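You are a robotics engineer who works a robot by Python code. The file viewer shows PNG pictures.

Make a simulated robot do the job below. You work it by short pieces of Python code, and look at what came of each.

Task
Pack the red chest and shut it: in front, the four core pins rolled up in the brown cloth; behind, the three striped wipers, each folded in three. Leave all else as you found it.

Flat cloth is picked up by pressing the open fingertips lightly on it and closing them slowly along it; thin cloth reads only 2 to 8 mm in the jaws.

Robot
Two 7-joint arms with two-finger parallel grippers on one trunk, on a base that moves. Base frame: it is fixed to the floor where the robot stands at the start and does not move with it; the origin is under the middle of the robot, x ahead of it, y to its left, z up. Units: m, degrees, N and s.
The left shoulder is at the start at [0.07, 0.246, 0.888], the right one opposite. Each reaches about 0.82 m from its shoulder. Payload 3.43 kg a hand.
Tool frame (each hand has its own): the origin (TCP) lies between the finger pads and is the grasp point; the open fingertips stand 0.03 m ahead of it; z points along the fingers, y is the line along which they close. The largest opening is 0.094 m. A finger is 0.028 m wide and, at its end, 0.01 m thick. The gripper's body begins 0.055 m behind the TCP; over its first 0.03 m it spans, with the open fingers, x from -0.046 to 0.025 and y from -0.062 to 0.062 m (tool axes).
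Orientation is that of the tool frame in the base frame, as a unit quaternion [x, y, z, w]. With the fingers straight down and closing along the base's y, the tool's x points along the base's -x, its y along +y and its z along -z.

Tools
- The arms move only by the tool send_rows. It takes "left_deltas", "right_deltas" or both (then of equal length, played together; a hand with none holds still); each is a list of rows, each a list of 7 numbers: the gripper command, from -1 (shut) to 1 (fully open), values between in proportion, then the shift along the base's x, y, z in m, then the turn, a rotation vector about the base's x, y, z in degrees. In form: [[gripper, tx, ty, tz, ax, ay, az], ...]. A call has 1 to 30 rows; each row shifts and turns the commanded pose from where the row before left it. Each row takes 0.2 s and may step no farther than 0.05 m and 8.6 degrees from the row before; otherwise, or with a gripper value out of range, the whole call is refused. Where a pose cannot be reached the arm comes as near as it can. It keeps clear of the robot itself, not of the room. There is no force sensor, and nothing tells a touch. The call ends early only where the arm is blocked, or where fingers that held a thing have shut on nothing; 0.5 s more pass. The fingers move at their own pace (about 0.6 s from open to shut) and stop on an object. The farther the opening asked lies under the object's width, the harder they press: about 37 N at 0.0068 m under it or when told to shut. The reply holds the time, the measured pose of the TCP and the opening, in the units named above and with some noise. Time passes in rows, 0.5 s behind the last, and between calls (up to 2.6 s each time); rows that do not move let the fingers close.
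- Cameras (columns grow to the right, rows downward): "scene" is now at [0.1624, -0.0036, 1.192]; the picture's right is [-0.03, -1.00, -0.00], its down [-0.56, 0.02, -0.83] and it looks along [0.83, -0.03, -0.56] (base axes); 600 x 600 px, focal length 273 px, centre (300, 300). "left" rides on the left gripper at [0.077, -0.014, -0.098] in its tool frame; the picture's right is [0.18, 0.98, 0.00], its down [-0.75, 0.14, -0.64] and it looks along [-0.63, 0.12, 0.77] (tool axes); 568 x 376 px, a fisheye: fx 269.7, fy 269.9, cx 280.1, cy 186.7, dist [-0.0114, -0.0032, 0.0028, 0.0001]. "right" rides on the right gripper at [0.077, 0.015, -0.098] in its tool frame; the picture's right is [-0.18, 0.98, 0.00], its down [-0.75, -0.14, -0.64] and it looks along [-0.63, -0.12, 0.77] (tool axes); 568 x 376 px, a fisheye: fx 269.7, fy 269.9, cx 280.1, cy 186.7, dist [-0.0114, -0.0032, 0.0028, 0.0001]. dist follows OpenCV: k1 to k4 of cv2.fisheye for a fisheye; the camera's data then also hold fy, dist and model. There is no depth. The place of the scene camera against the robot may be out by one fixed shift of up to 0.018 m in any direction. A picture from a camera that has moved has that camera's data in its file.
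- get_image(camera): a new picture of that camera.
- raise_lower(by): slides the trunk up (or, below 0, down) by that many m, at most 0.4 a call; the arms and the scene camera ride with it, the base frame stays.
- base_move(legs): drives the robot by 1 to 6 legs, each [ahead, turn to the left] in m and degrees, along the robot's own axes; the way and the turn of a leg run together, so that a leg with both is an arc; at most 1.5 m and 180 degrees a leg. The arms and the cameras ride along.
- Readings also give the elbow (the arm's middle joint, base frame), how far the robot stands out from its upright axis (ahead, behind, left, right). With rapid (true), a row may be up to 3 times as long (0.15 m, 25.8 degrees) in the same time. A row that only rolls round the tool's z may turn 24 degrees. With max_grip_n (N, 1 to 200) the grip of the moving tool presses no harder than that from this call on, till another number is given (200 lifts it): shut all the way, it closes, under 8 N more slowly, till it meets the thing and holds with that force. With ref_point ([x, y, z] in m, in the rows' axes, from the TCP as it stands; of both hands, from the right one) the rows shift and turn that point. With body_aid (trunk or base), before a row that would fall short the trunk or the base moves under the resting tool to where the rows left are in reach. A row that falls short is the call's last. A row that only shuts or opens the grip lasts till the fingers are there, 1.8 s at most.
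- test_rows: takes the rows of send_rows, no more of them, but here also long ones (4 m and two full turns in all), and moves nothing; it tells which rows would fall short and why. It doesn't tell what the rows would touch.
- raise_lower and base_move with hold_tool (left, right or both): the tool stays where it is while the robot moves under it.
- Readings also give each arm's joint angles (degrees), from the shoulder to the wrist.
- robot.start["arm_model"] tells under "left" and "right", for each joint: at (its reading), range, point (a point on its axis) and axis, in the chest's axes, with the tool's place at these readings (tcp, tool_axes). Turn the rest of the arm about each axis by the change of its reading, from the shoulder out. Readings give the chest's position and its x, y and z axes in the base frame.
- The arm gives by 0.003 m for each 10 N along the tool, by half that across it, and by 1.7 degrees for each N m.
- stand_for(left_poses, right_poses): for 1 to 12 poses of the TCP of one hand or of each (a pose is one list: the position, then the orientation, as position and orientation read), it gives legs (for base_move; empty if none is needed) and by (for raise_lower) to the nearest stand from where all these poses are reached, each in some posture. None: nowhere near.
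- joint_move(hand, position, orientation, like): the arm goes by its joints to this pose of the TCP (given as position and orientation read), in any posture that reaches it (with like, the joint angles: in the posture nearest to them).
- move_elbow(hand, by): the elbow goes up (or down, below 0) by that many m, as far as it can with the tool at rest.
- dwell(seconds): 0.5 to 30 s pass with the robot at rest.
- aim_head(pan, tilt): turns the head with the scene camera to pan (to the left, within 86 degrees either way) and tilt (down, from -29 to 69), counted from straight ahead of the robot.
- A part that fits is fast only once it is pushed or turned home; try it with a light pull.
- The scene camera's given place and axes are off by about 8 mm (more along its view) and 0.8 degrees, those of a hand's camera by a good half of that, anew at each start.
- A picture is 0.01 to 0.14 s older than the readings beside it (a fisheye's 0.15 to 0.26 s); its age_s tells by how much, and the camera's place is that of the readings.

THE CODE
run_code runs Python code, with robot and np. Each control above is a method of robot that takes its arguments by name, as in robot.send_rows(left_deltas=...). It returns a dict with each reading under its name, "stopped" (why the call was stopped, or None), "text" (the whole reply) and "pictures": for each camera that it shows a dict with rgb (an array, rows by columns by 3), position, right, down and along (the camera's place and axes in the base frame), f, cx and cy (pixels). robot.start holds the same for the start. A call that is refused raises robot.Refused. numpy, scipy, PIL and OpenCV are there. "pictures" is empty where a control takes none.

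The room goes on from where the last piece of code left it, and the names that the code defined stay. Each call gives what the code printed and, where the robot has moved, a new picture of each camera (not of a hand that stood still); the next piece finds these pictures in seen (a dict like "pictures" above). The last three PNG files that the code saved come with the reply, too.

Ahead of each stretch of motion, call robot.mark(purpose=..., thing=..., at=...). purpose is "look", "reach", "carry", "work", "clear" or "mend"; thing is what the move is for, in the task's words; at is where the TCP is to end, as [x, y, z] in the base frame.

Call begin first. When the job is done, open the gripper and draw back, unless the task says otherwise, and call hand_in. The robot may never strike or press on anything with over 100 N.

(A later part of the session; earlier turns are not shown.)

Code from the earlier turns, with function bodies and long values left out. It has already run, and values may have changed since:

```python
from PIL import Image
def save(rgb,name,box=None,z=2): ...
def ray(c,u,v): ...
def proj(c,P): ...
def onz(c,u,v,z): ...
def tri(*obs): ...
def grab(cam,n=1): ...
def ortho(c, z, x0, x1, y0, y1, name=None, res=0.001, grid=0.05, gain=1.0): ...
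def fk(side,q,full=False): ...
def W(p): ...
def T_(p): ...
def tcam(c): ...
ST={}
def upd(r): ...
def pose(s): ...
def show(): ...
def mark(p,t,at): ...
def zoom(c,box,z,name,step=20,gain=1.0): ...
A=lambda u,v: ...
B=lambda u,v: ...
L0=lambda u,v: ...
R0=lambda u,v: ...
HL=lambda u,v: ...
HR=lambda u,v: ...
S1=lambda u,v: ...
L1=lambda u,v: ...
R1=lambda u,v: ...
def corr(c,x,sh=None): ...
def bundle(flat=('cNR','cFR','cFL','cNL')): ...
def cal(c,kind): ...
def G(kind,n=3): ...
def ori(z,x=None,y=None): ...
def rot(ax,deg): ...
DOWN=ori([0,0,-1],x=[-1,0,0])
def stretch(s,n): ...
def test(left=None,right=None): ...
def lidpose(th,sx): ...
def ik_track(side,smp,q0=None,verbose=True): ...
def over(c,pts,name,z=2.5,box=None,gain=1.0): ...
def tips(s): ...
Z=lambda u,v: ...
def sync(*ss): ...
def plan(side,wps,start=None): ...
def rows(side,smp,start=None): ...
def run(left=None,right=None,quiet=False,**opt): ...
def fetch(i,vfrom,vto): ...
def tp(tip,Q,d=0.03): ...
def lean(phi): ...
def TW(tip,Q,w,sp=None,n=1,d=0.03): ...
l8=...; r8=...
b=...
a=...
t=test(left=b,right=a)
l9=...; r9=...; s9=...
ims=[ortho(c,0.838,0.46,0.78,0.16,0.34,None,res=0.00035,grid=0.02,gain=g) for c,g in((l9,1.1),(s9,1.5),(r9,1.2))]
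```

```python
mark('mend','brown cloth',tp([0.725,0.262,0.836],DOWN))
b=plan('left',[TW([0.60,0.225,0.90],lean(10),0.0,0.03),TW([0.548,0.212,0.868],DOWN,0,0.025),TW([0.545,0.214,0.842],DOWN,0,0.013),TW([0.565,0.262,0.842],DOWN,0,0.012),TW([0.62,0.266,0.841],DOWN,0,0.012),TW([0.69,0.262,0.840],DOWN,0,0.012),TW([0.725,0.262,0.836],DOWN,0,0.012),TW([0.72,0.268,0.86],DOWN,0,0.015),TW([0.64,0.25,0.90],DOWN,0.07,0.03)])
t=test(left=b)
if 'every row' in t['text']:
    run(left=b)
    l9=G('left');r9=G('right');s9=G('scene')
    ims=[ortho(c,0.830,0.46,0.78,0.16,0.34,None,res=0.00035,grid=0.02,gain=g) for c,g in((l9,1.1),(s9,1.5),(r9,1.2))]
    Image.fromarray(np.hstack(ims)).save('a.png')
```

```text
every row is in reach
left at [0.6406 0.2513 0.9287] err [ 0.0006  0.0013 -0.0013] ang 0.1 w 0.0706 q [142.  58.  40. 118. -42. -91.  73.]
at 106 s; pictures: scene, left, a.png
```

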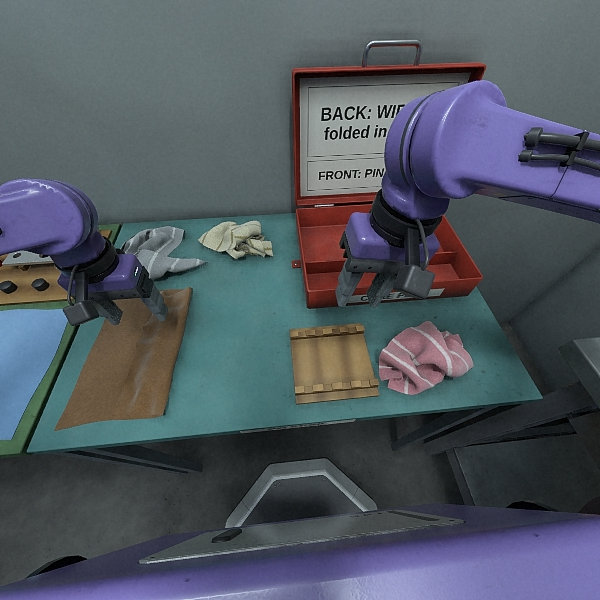

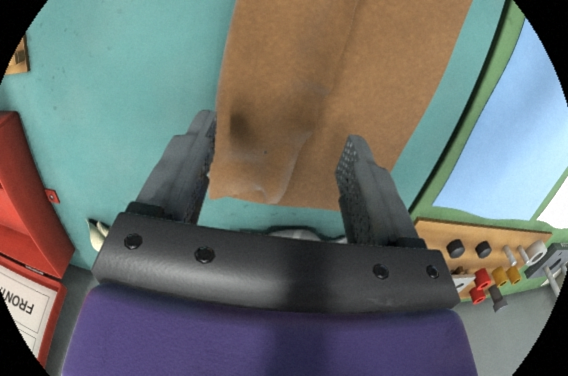

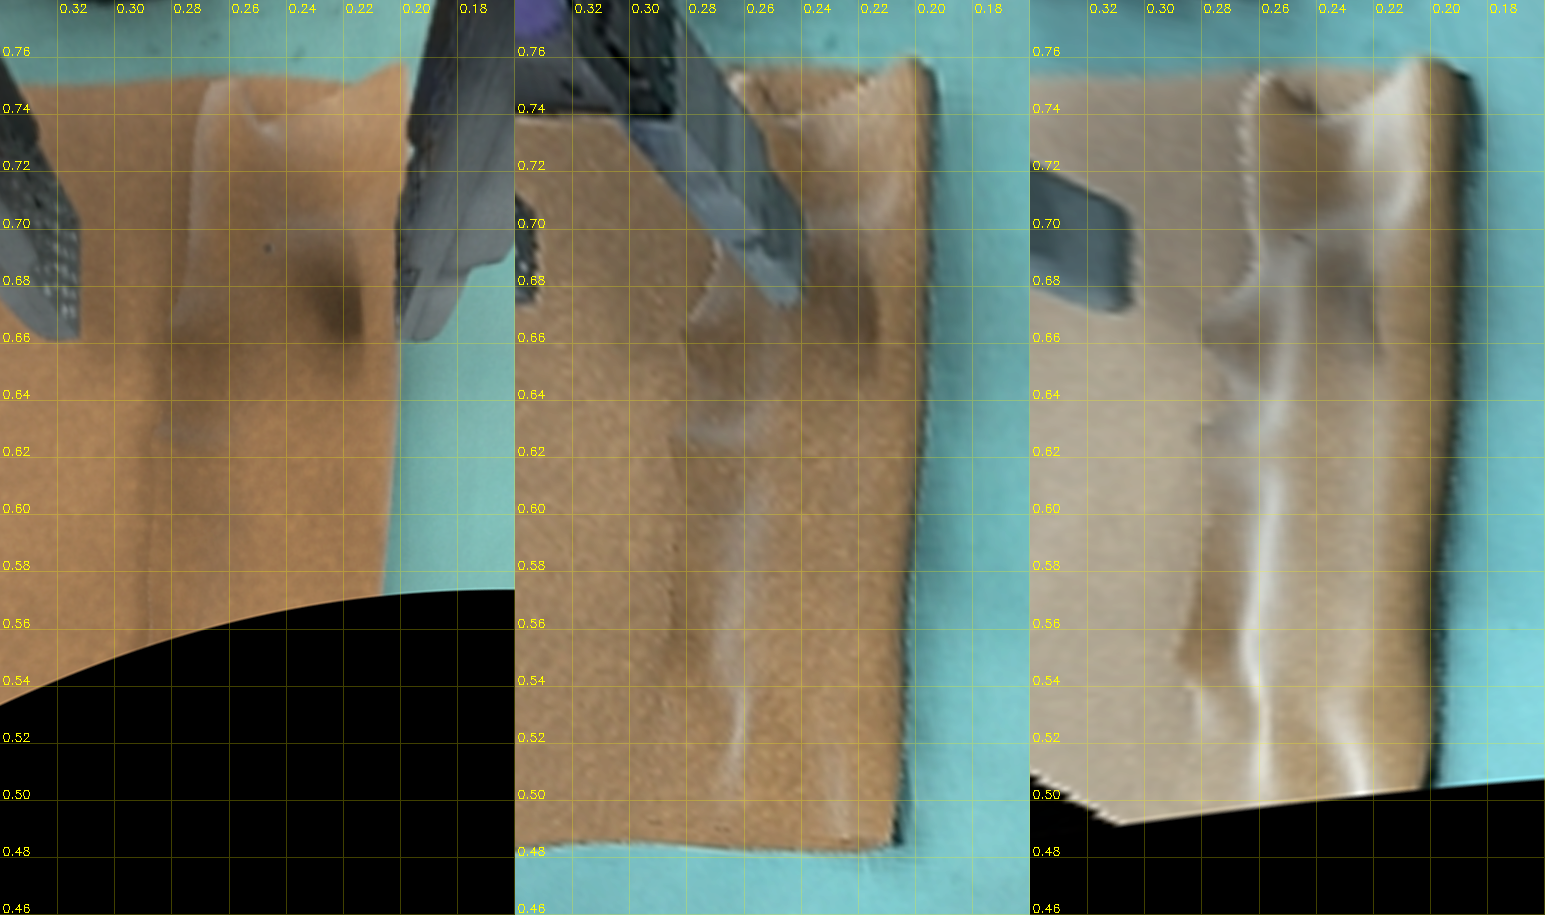

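```python
mark('reach','brown cloth',[0.715,0.355,0.849])
upd(robot.base_move(legs=[[0.0,27]],hold_tool='left'));sync();show()
upd(robot.aim_head(pan=0,tilt=58))
TL=np.array([0.715,0.383-0.005-0.026]);TR=np.array([0.525,0.388-0.005-0.026])
b=plan('left',[([*TL,0.90],DOWN,0.052,0.02),([*TL,0.875],DOWN,0.052,0.012)])
a=plan('right',[([0.53,0.28,0.94],DOWN,0.052,0.035),([*TR,0.90],DOWN,0.052,0.03),([*TR,0.875],DOWN,0.052,0.012)])
t=test(left=b,right=a)
```

```text
left [0.641  0.2508 0.9286] z [-0.01  0.   -1.  ] y [0. 1. 0.] w 0.0706 q [120.7, 15.2, 59.8, 86.6, -32.0, -87.8, 57.0]
right [0.5869 0.0629 1.0208] z [-0.08  0.15 -0.98] y [-0.45  0.88  0.17] w 0.0384 q [114.4, 50.1, 90.0, 121.8, -29.6, -106.6, 107.2]
t 110.8 stopped None base [0.1985, 0.0107, 34.0] chest [ 0.1992 -0.0129  1.0667]
right hand would fall short: row 8, 9, 10 (row 8: the arm would meet the other arm; short by 0.006 m and 0.0 degrees; the last pose is in reach with the trunk moved by 0.15 m; with body_aid the robot looks for a place from which the rows are in reach)
at 112 s; pictures: scene, right
```

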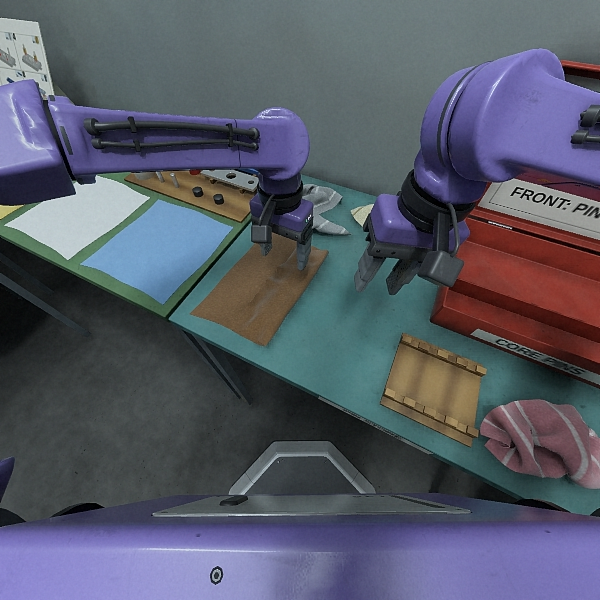

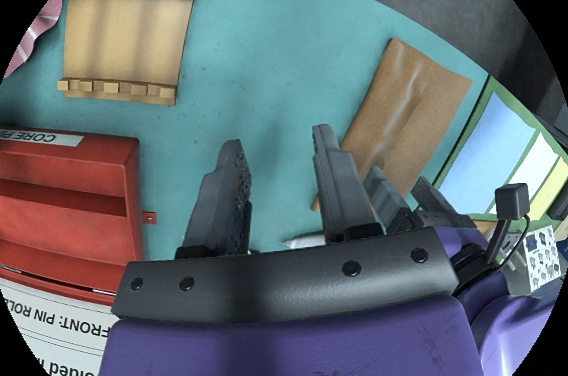

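```python
print(T_(ST['left_elbow']))
def wrap_path(u,tiltv=0):
    q=lambda phi:rot('v',tiltv)@lean(phi)
    return [TW([u,0.325,0.84],q(0),0,None,2),TW([u,0.295,0.872],q(0),0,None,3),TW([u,0.262,0.893],q(-5),0,None,3),TW([u,0.227,0.922],q(-12),0,None,4),TW([u,0.185,0.912],q(-18),0,None,3),TW([u,0.15,0.88],q(-24),0,None,3),TW([u,0.135,0.845],q(-30),0,None,3)]
for ul,ur,tl,tr in[(0.735,0.508,0,0),(0.725,0.515,0,-8),(0.725,0.515,5,-8)]:
    TL=np.array([ul,0.352]);TR=np.array([ur,0.359]);QL=rot('v',tl)@DOWN;QR=rot('v',tr)@DOWN
    b=plan('left',[TW([*TL,0.87],QL,0.052,0.02,9),TW([*TL,0.82],QL,0.052,0.025)]+wrap_path(ul,tl))
    a=plan('right',[TW([0.52,0.28,0.91],QR,0.052,0.04,6),TW([*TR,0.87],QR,0.052,0.035,3),TW([*TR,0.82],QR,0.052,0.025)]+wrap_path(ur,tr))
    print(len(a),len(b));t=test(left=b,right=a)
```

```text
[0.3528 0.3989 1.2   ]
33 32
left hand would fall short: row 8, 26, 27, 28, 29, 30 (row 8: the arm would meet the other arm; short by 0.009 m and 0.0 degrees; no clear posture reaches the last pose from here; it does with the base 0.2 m ahead and 0.0 to the left and the trunk moved by 0.15; it does with the tool turned by [-9.0, -10.0, -5.0] degrees about the base axes; with body_aid the robot looks for a place from which the rows are in reach)
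right hand would fall short: row 8 (row 8: the arm would meet the other arm; short by 0.021 m and 0.0 degrees; another posture of the arm reaches the last pose; with body_aid the robot looks for a place from which the rows are in reach)
33 32
left hand would fall short: row 12, 13, 27, 28, 29, 30 (row 12: the arm would meet the other arm; short by 0.017 m and 0.0 degrees; no clear posture reaches the last pose from here; it does with the base 0.2 m ahead and 0.0 to the left; it does with the tool turned by [-9.0, -10.0, -5.0] degrees about the base axes; with body_aid the robot looks for a place from which the rows are in reach)
right hand would fall short: row 8, 9, 10, 11, 12, 13 (row 8: the arm would meet the other arm; short by 0.03 m and 0.0 degrees; another posture of the arm reaches the last pose; with body_aid the robot looks for a place from which the rows are in reach)
33 32
left hand would fall short: row 9, 26, 27, 28, 29, 30 (row 9: the arm would meet the other arm; short by 0.018 m and 0.0 degrees; no clear posture reaches the last pose from here; it does with the tool turned by [-20.0, -21.0, -9.0] degrees about the base axes; with body_aid the robot looks for a place from which the rows are in reach)
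right hand would fall short: row 7, 8 (row 7: the arm would meet the other arm; short by 0.023 m and 0.0 degrees; another posture of the arm reaches the last pose; with body_aid the robot looks for a place from which the rows are in reach)
at 112 s; pictures: scene
```

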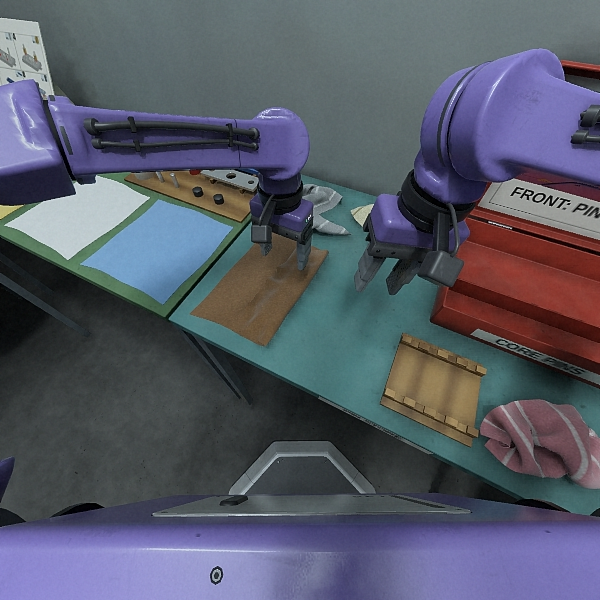

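```python
mark('reach','brown cloth',[0.525,0.357,0.849])
upd(robot.base_move(legs=[[0.08,0]],hold_tool='left'));sync();show()
def wrap_path(u,l=(0,0,0,0,0,0,0)):
    P=[(0.325,0.84,2),(0.295,0.872,3),(0.262,0.893,3),(0.227,0.922,4),(0.185,0.912,3),(0.15,0.88,3),(0.135,0.845,3)]
    return [TW([u,v,z],lean(a),0,None,n) for (v,z,n),a in zip(P,l)]
TL=np.array([0.522,0.357]);TR=np.array([0.718,0.352])
b=plan('left',[TW([0.53,0.345,0.885],DOWN,0.052,0.04,4),TW([*TL,0.845],DOWN,0.052,0.025,6),TW([*TL,0.82],DOWN,0.052,0.025)]+wrap_path(TL[0],(0,0,-3,-6,-9,-12,-15)))
a=plan('right',[TW([0.71,0.20,0.95],DOWN,0.052,0.04,4),TW([*TR,0.845],DOWN,0.052,0.035,6),TW([*TR,0.82],DOWN,0.052,0.025)]+wrap_path(TR[0],(0,0,-5,-12,-18,-24,-30)))
print(len(a),len(b));t=test(left=b,right=a)
```

```text
left [0.6411 0.2504 0.9282] z [-0.01  0.   -1.  ] y [0. 1. 0.] w 0.0706 q [128.0, 19.9, 59.2, 105.8, -34.2, -81.2, 65.5]
right [0.6583 0.0991 1.0205] z [-0.08  0.15 -0.98] y [-0.45  0.88  0.17] w 0.0384 q [114.4, 50.1, 89.9, 121.8, -29.7, -106.5, 107.1]
t 115.0 stopped None base [0.2632, 0.0562, 34.0] chest [0.2705 0.0234 1.0671]
32 32
every row is in reach
at 115 s; pictures: scene, right
```

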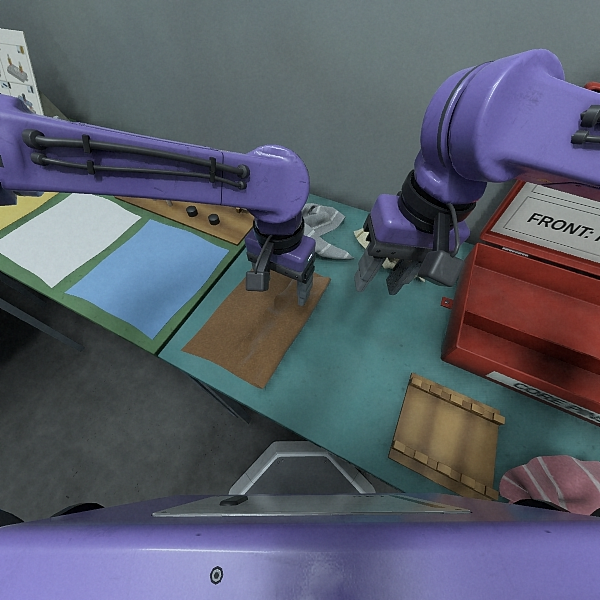

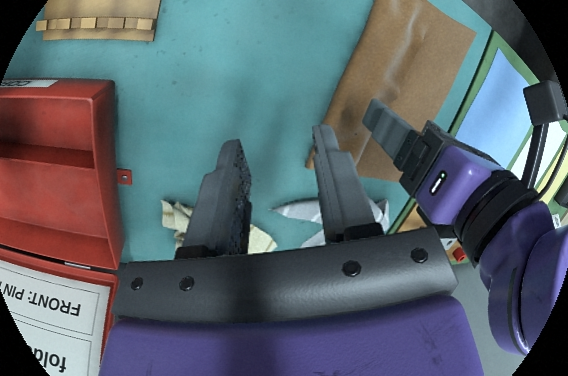

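```python
run(left=b[:10],right=a[:10])
l8=G('left');r8=G('right')
ortho(r8,0.820,0.60,0.80,0.22,0.46,'a.png',res=0.0003,grid=0.02)
ortho(l8,0.820,0.44,0.64,0.22,0.46,'b.png',res=0.0003,grid=0.02)
```

```text
left at [0.5218 0.3567 0.8752] err [-0.0002 -0.0003  0.0002] ang 0.3 w 0.0525 q [135.  51.  44. 132. -52. -79.  62.]
right at [0.7172 0.3513 0.8755] err [-0.0008 -0.0007  0.0005] ang 0.4 w 0.0515 q [  98.   -8.   75.   53.  -43. -100.  116.]
at 118 s; pictures: scene, right, left, a.png, b.png
```

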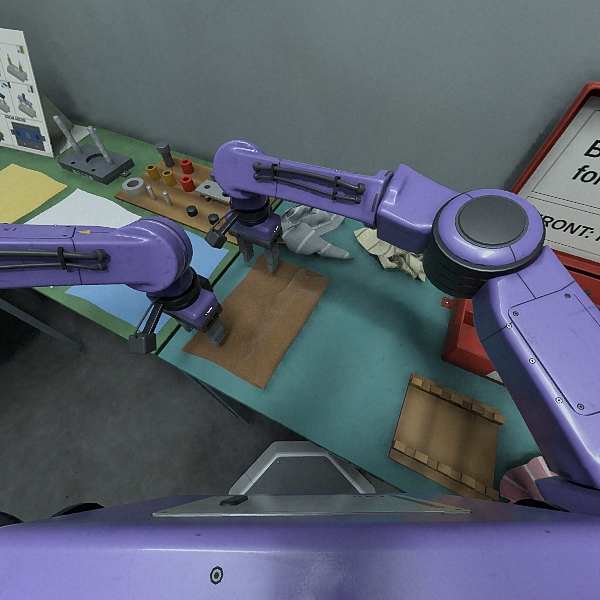

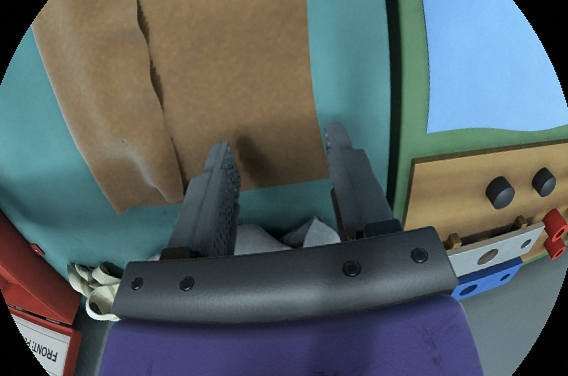

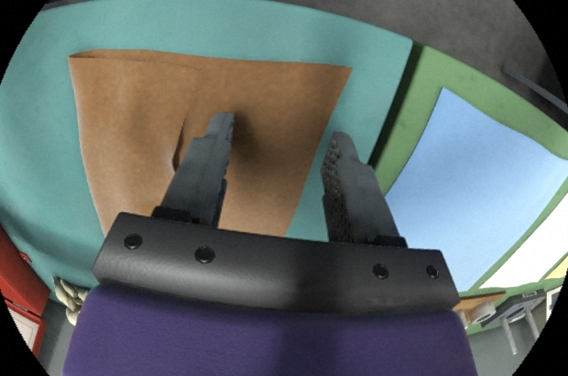

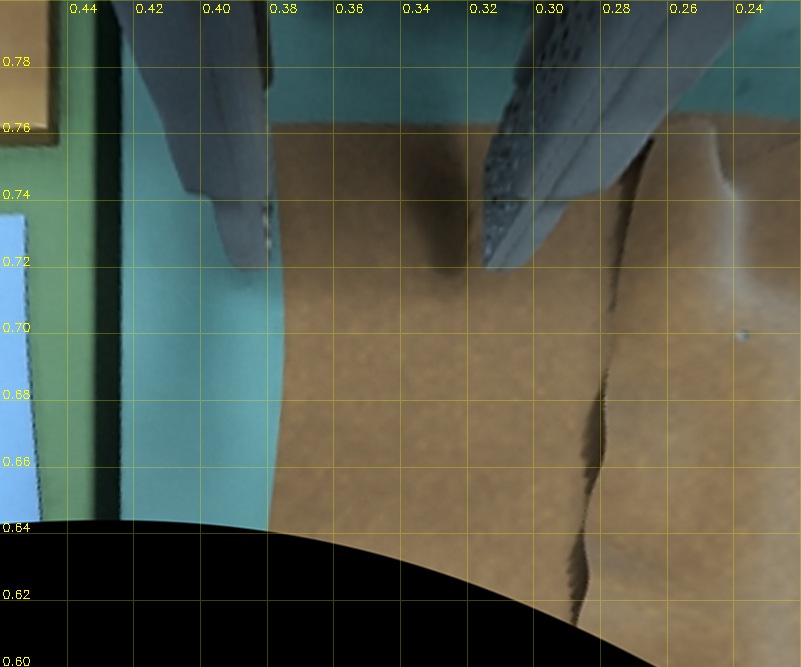

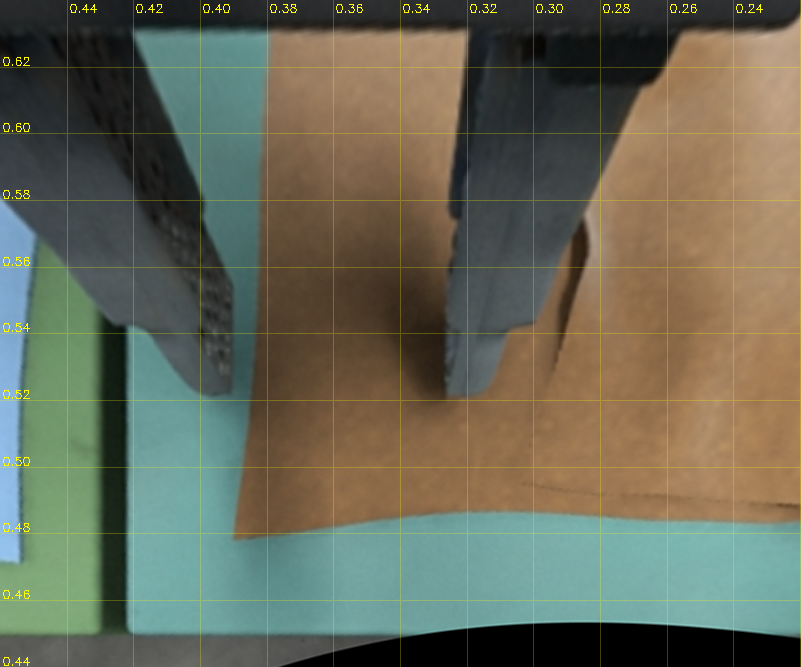

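```python
def pinch(side,c,Q,w,shift,z=0.849,n=7):
    # c: centre between the open fingers (u,v); shift: where the centre ends, relative
    c=np.array(c,float);sh=np.array(shift,float)
    return plan(side,[([*c,z+0.007],Q,w,0.012,2),([*c,z],None,None,0.004,2),([*(c+sh*0.75),z],None,0.016,None,n),([*(c+sh),z],None,0,None,2),(None,None,0,None,1)])
TL=np.array([0.522,0.354]);TR=np.array([0.718,0.344])
run(left=pinch('left',TL,DOWN,0.052,[0,-0.023]),right=pinch('right',TR,DOWN,0.052,[0,-0.023]),max_grip_n=25)
l8=G('left');r8=G('right')
zoom(l8,(100,0,440,240),3.5,'a.png',gain=1.1);zoom(r8,(100,0,440,240),3.5,'b.png',gain=1.3)
```

```text
left at [0.522  0.3314 0.8511] err [0.     0.0004 0.0021] ang 0.2 w 0.002 q [130.  46.  45. 133. -58. -73.  66.]
right at [0.7172 0.3218 0.8513] err [-0.0008  0.0008  0.0023] ang 0.5 w 0.0019 q [ 98.   0.  74.  65. -48. -94. 118.]
at 121 s; pictures: scene, right, left, a.png, b.png
```

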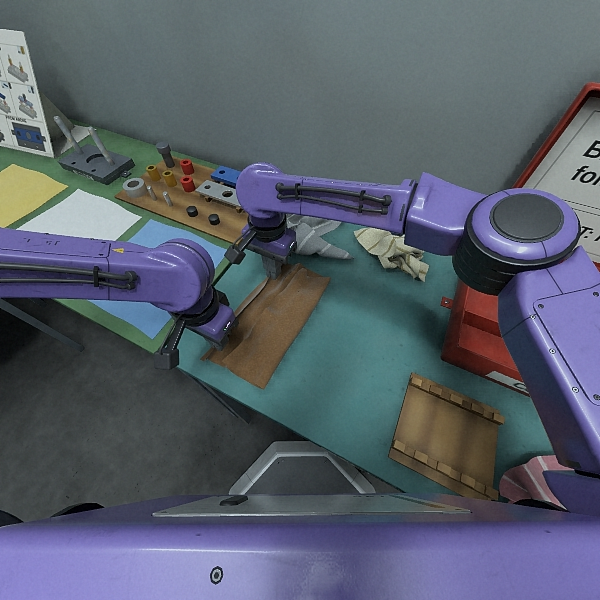

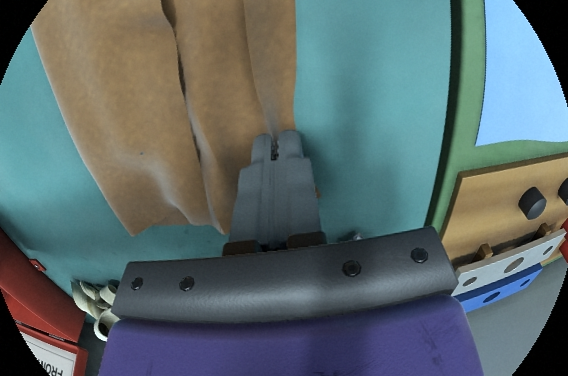

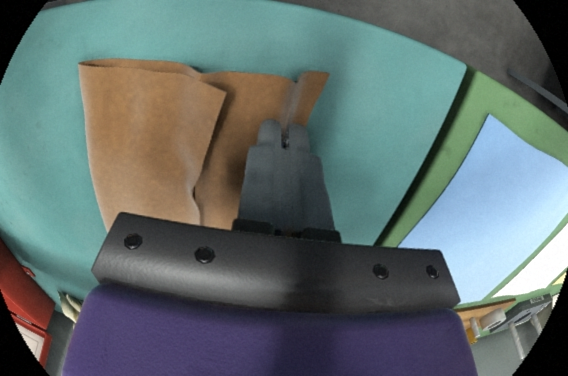

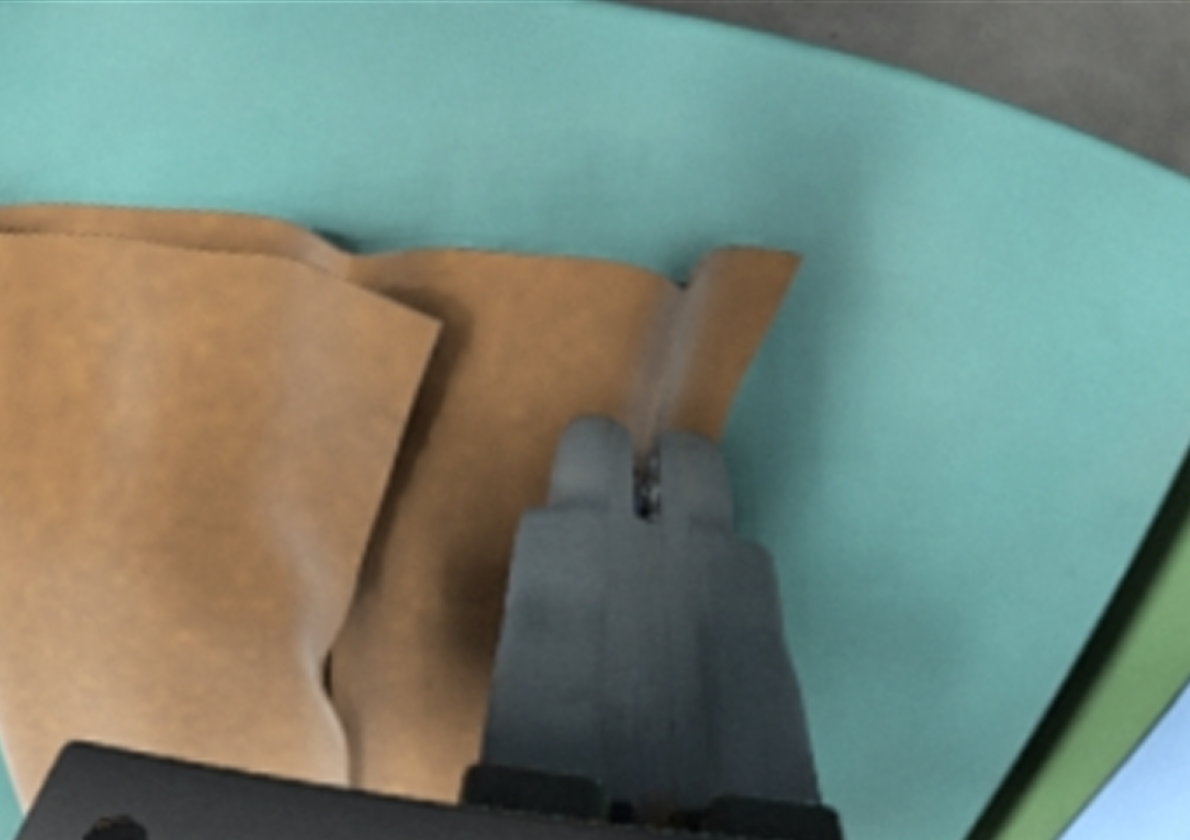

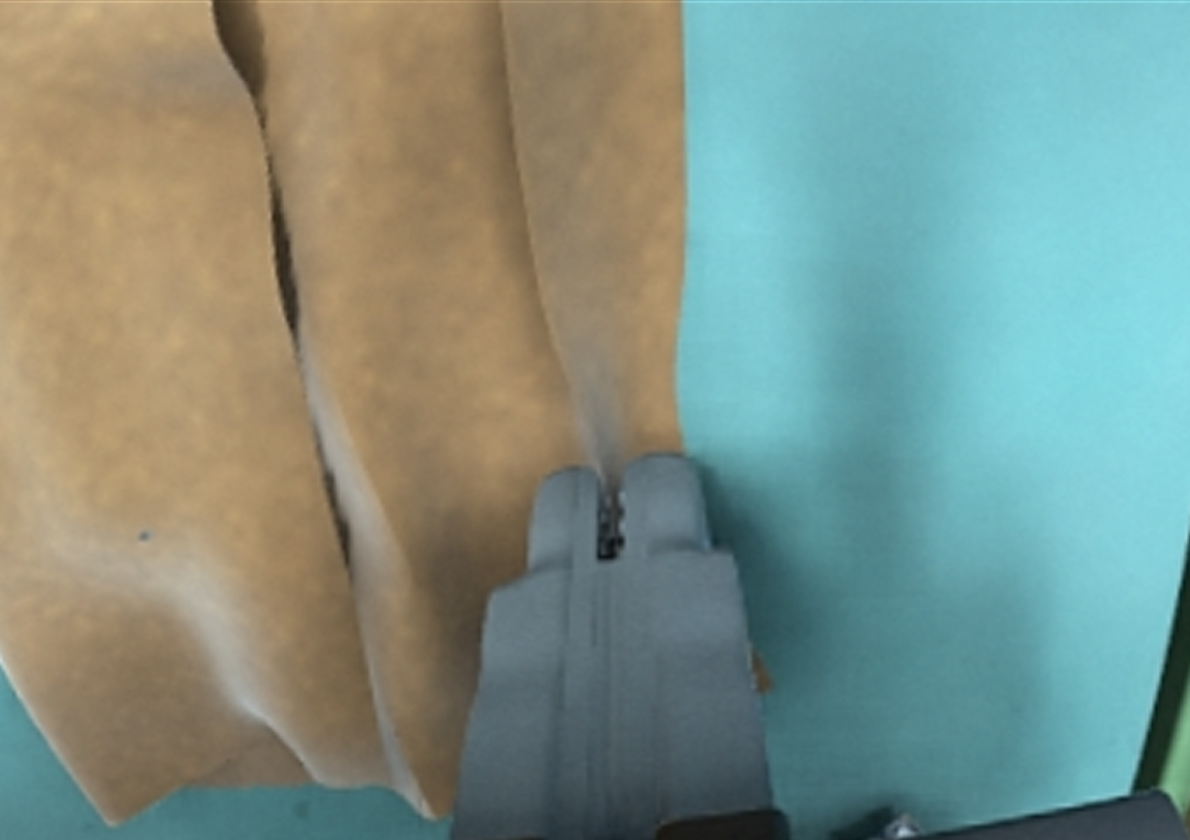

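```python
def wp(u,P): return [TW([u,v,z],lean(a),0,None,n) for v,z,a,n in P]
b=plan('left',wp(0.522,[(0.328,0.842,0,2),(0.305,0.872,0,3),(0.274,0.890,-2,3),(0.252,0.908,-4,4)]))
a=plan('right',wp(0.718,[(0.318,0.842,0,2),(0.292,0.874,0,3),(0.260,0.895,-4,3),(0.243,0.906,-8,4)]))
mark('work','brown cloth',b[-1][0]);run(left=b,right=a)
l8=G('left');r8=G('right');s8=G('scene')
zoom(l8,(60,0,480,260),3,'a.png',gain=1.1);zoom(r8,(60,0,480,260),3,'b.png',gain=1.3);zoom(s8,(170,230,350,410),5,'c.png',gain=1.4)
```

```text
left at [0.5221 0.2503 0.938 ] err [0.0001 0.0004 0.0001] ang 0.2 w 0.002 q [141.  32.  58. 132. -36. -80.  77.]
right at [0.7177 0.2391 0.9356] err [-0.0003  0.0003 -0.0001] ang 0.2 w 0.002 q [107.  24.  79.  94. -48. -92. 123.]
at 124 s; pictures: scene, right, left, a.png, b.png, c.png
```

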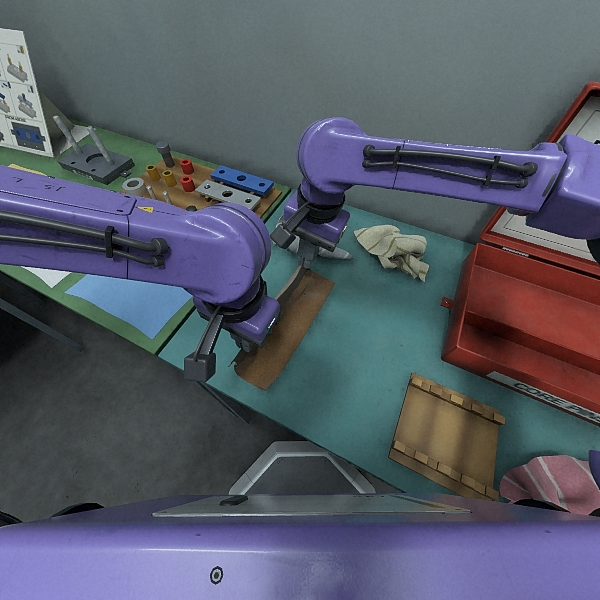

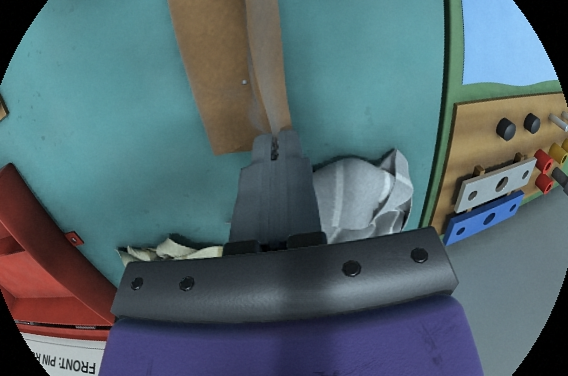

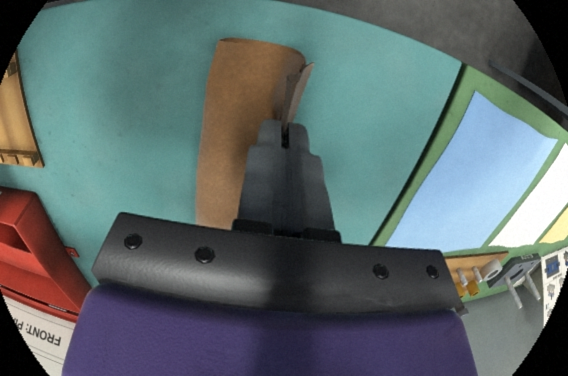

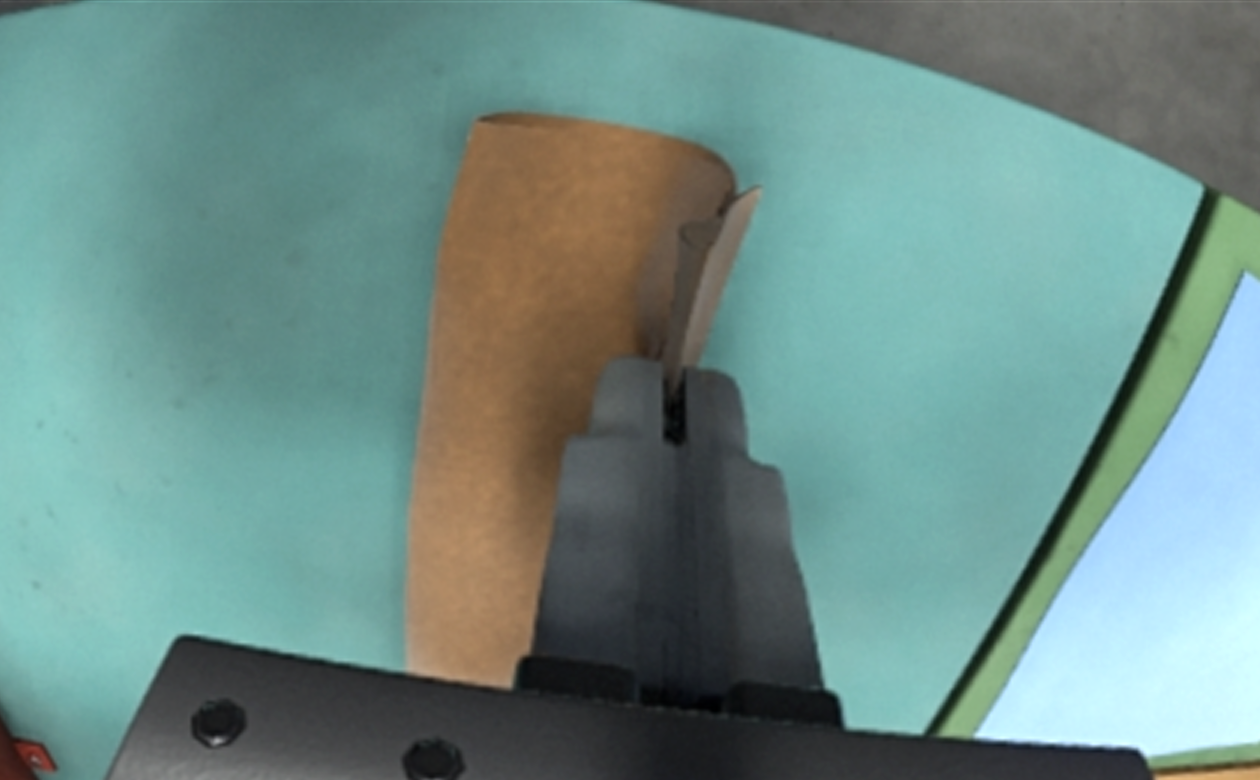

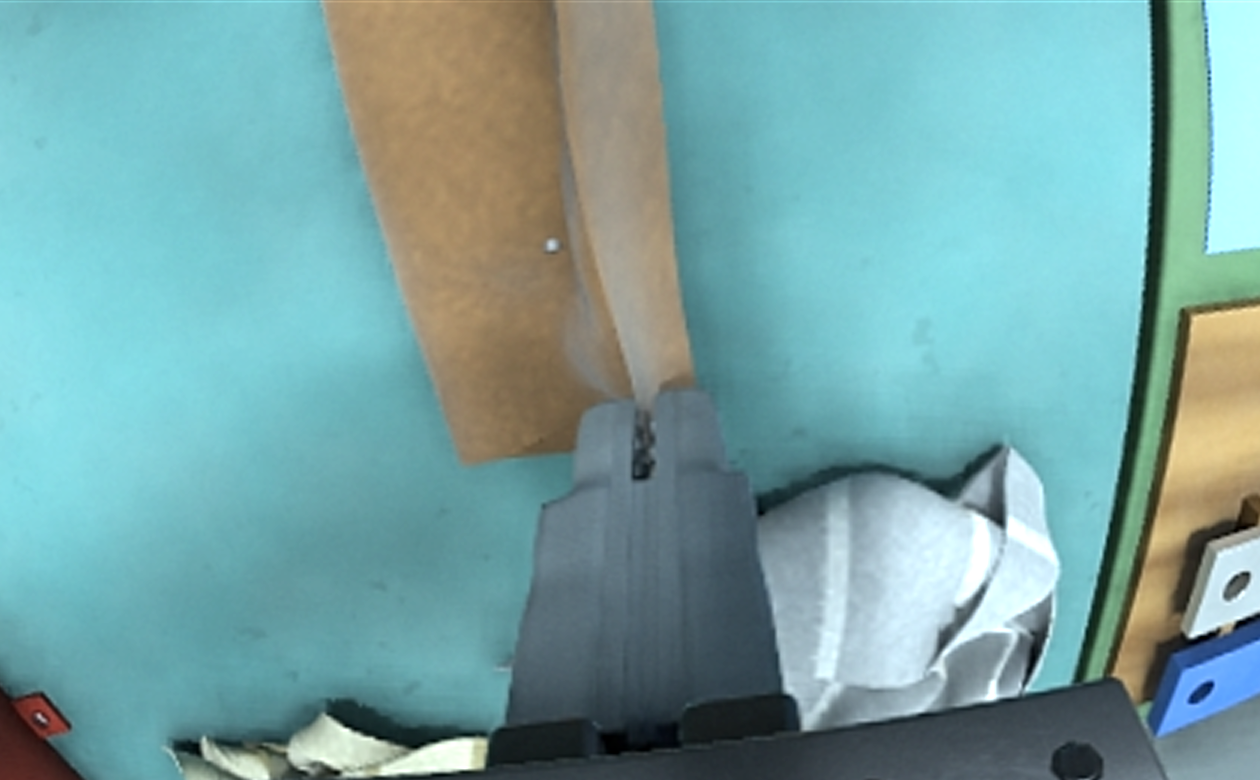

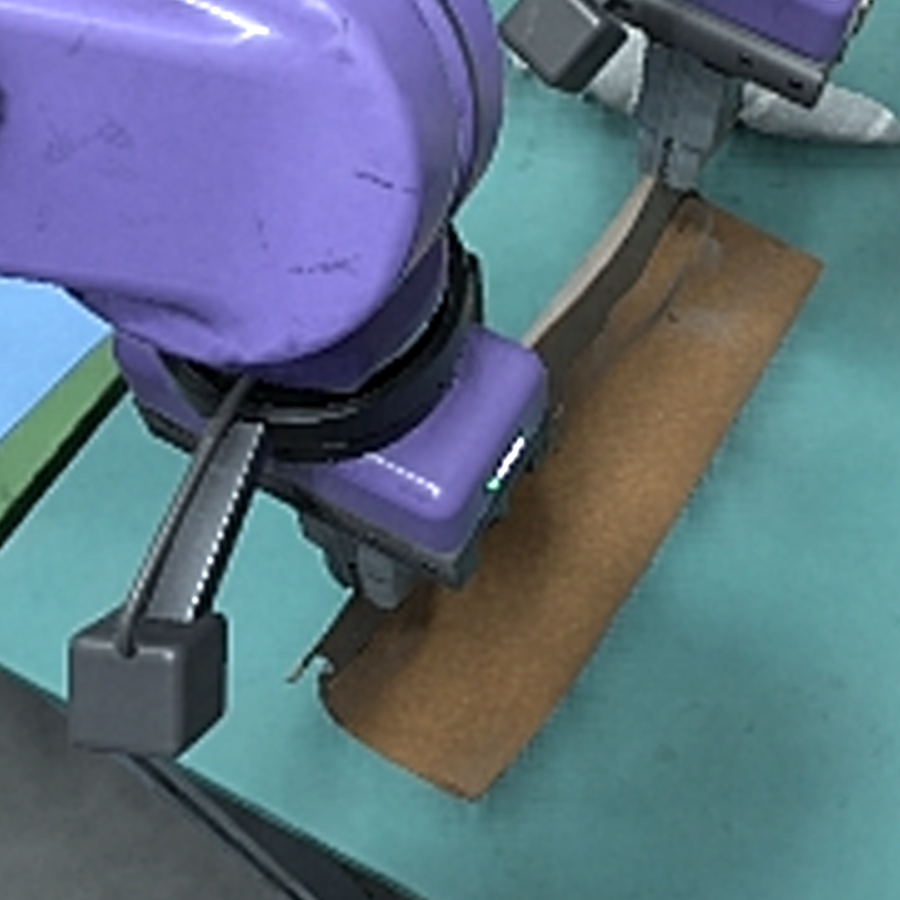

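```python
print('fold before',[onz(l8,60+u/3,v/3,0.826) for u,v in[(476,122),(410,540)]],[onz(r8,60+u/3,v/3,0.826) for u,v in[(322,0),(464,462)]])
b=plan('left',wp(0.522,[(0.226,0.932,-6,7)]))
a=plan('right',wp(0.718,[(0.222,0.925,-12,7)]))
mark('work','brown cloth',b[-1][0]);run(left=b,right=a)
l8=G('left');r8=G('right');s8=G('scene')
zoom(l8,(60,0,480,260),3,'a.png',gain=1.1);zoom(r8,(60,0,480,260),3,'b.png',gain=1.3);zoom(s8,(190,230,370,410),5,'c.png',gain=1.4)
```

```text
fold before [array([0.4867, 0.2034, 0.826 ]), array([0.6249, 0.1902, 0.826 ])] [array([0.6155, 0.1905, 0.826 ]), array([0.7542, 0.1871, 0.826 ])]
left at [0.5223 0.2231 0.9613] err [ 0.0003  0.0002 -0.0005] ang 0.3 w 0.002 q [144.  26.  62. 130. -30. -82.  80.]
right at [0.7178 0.216  0.9548] err [-0.0002  0.0003  0.0005] ang 0.2 w 0.002 q [109.  30.  80. 101. -48. -90. 123.]
at 126 s; pictures: scene, right, left, a.png, b.png, c.png
```

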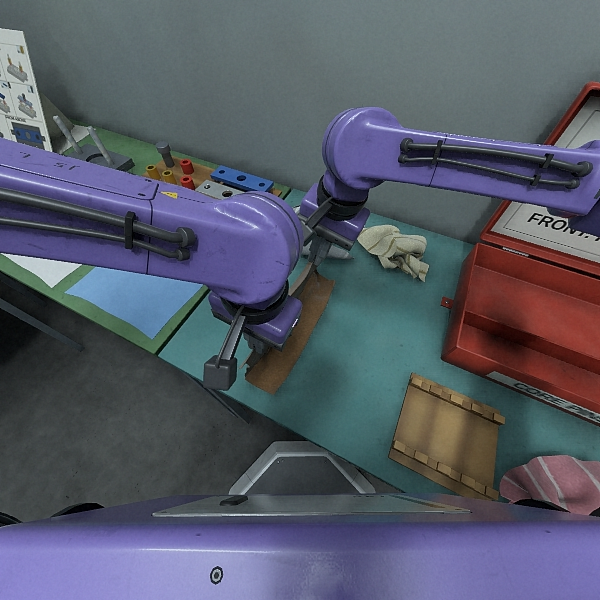

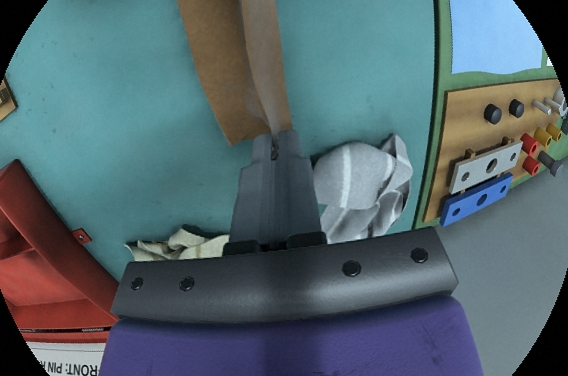

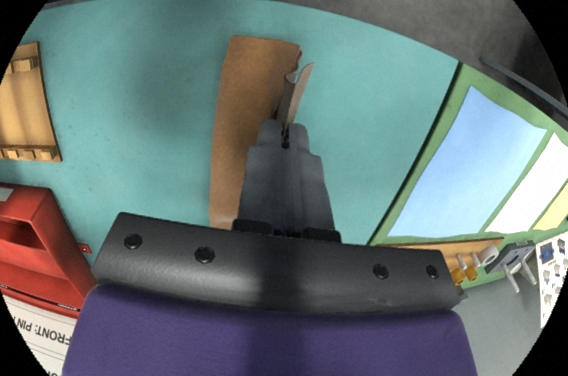

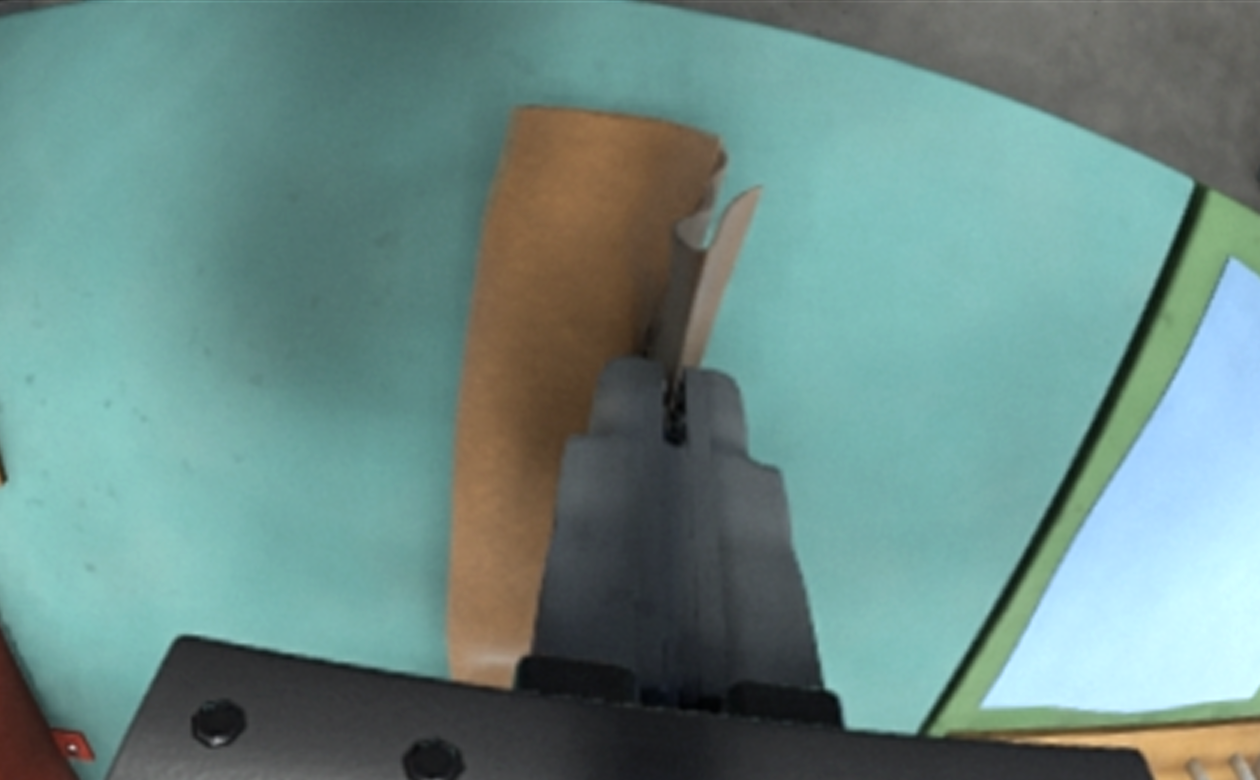

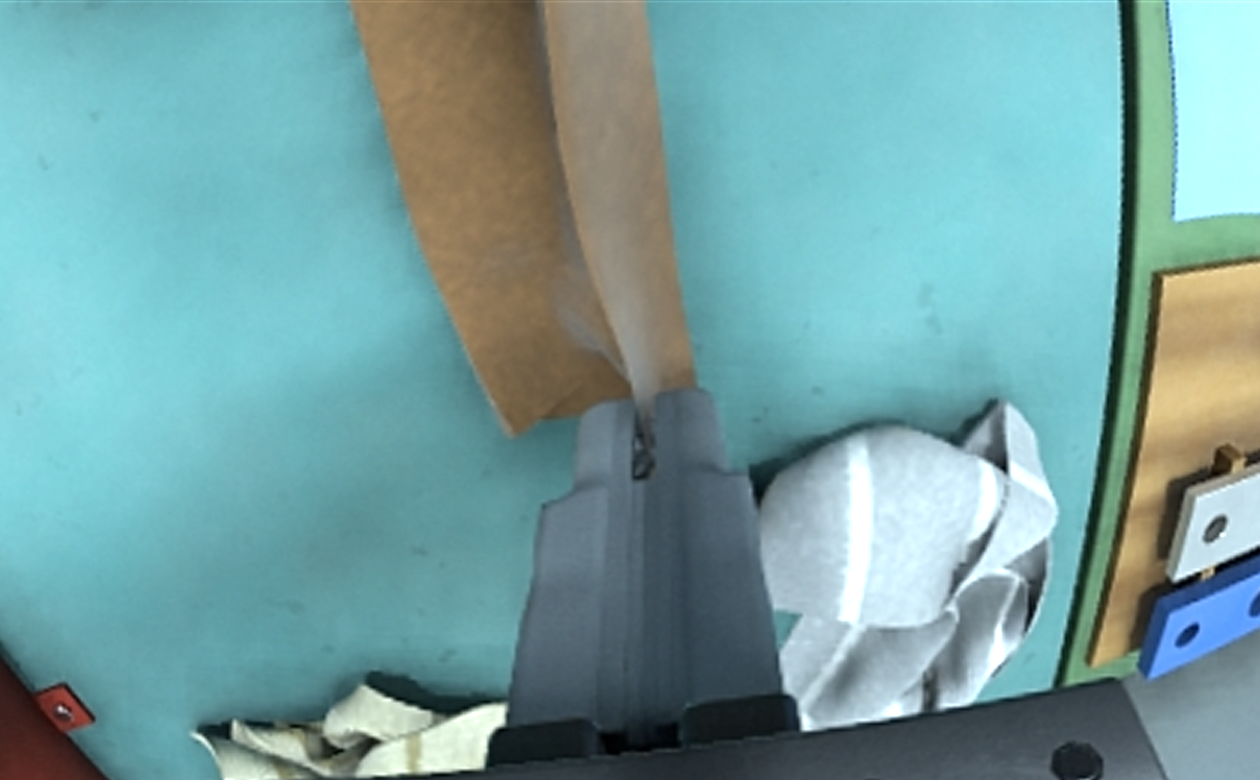

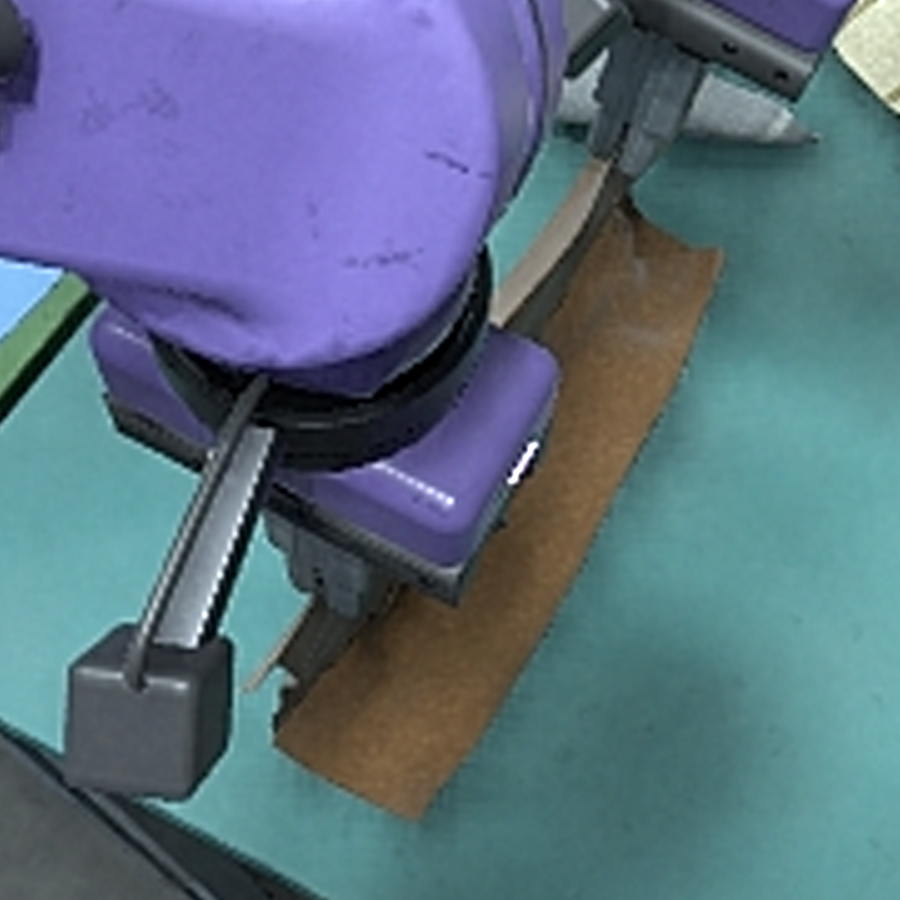

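```python
print('fold',[onz(l8,60+u/3,v/3,0.827) for u,v in[(515,108),(490,210),(452,520),(450,660)]],[onz(r8,60+u/3,v/3,0.827) for u,v in[(352,0),(415,235),(514,434)]])
print('near left corner',tri((l8,60+720/3,138/3),(s8,190+274/5,230+742/5)))
print('near right corner',tri((l8,60+515/3,108/3),(s8,190+418/5,230+819/5)))
s8=G('scene',8);r8=G('right',6)
zoom(s8,(225,250,345,400),8,'a.png',gain=1.7);zoom(r8,(160,0,310,160),7,'b.png',gain=1.4)
```

```text
fold [array([0.4852, 0.1885, 0.827 ]), array([0.5163, 0.185 , 0.827 ]), array([0.6304, 0.1797, 0.827 ]), array([0.7052, 0.1796, 0.827 ])] [array([0.6168, 0.1799, 0.827 ]), array([0.6872, 0.1777, 0.827 ]), array([0.7579, 0.1869, 0.827 ])]
near left corner (array([0.4842, 0.2438, 0.8393]), [0.0005, 0.0005])
near right corner (array([0.4856, 0.1885, 0.8274]), [0.0005, 0.0005])
at 126 s; pictures: a.png, b.png
```

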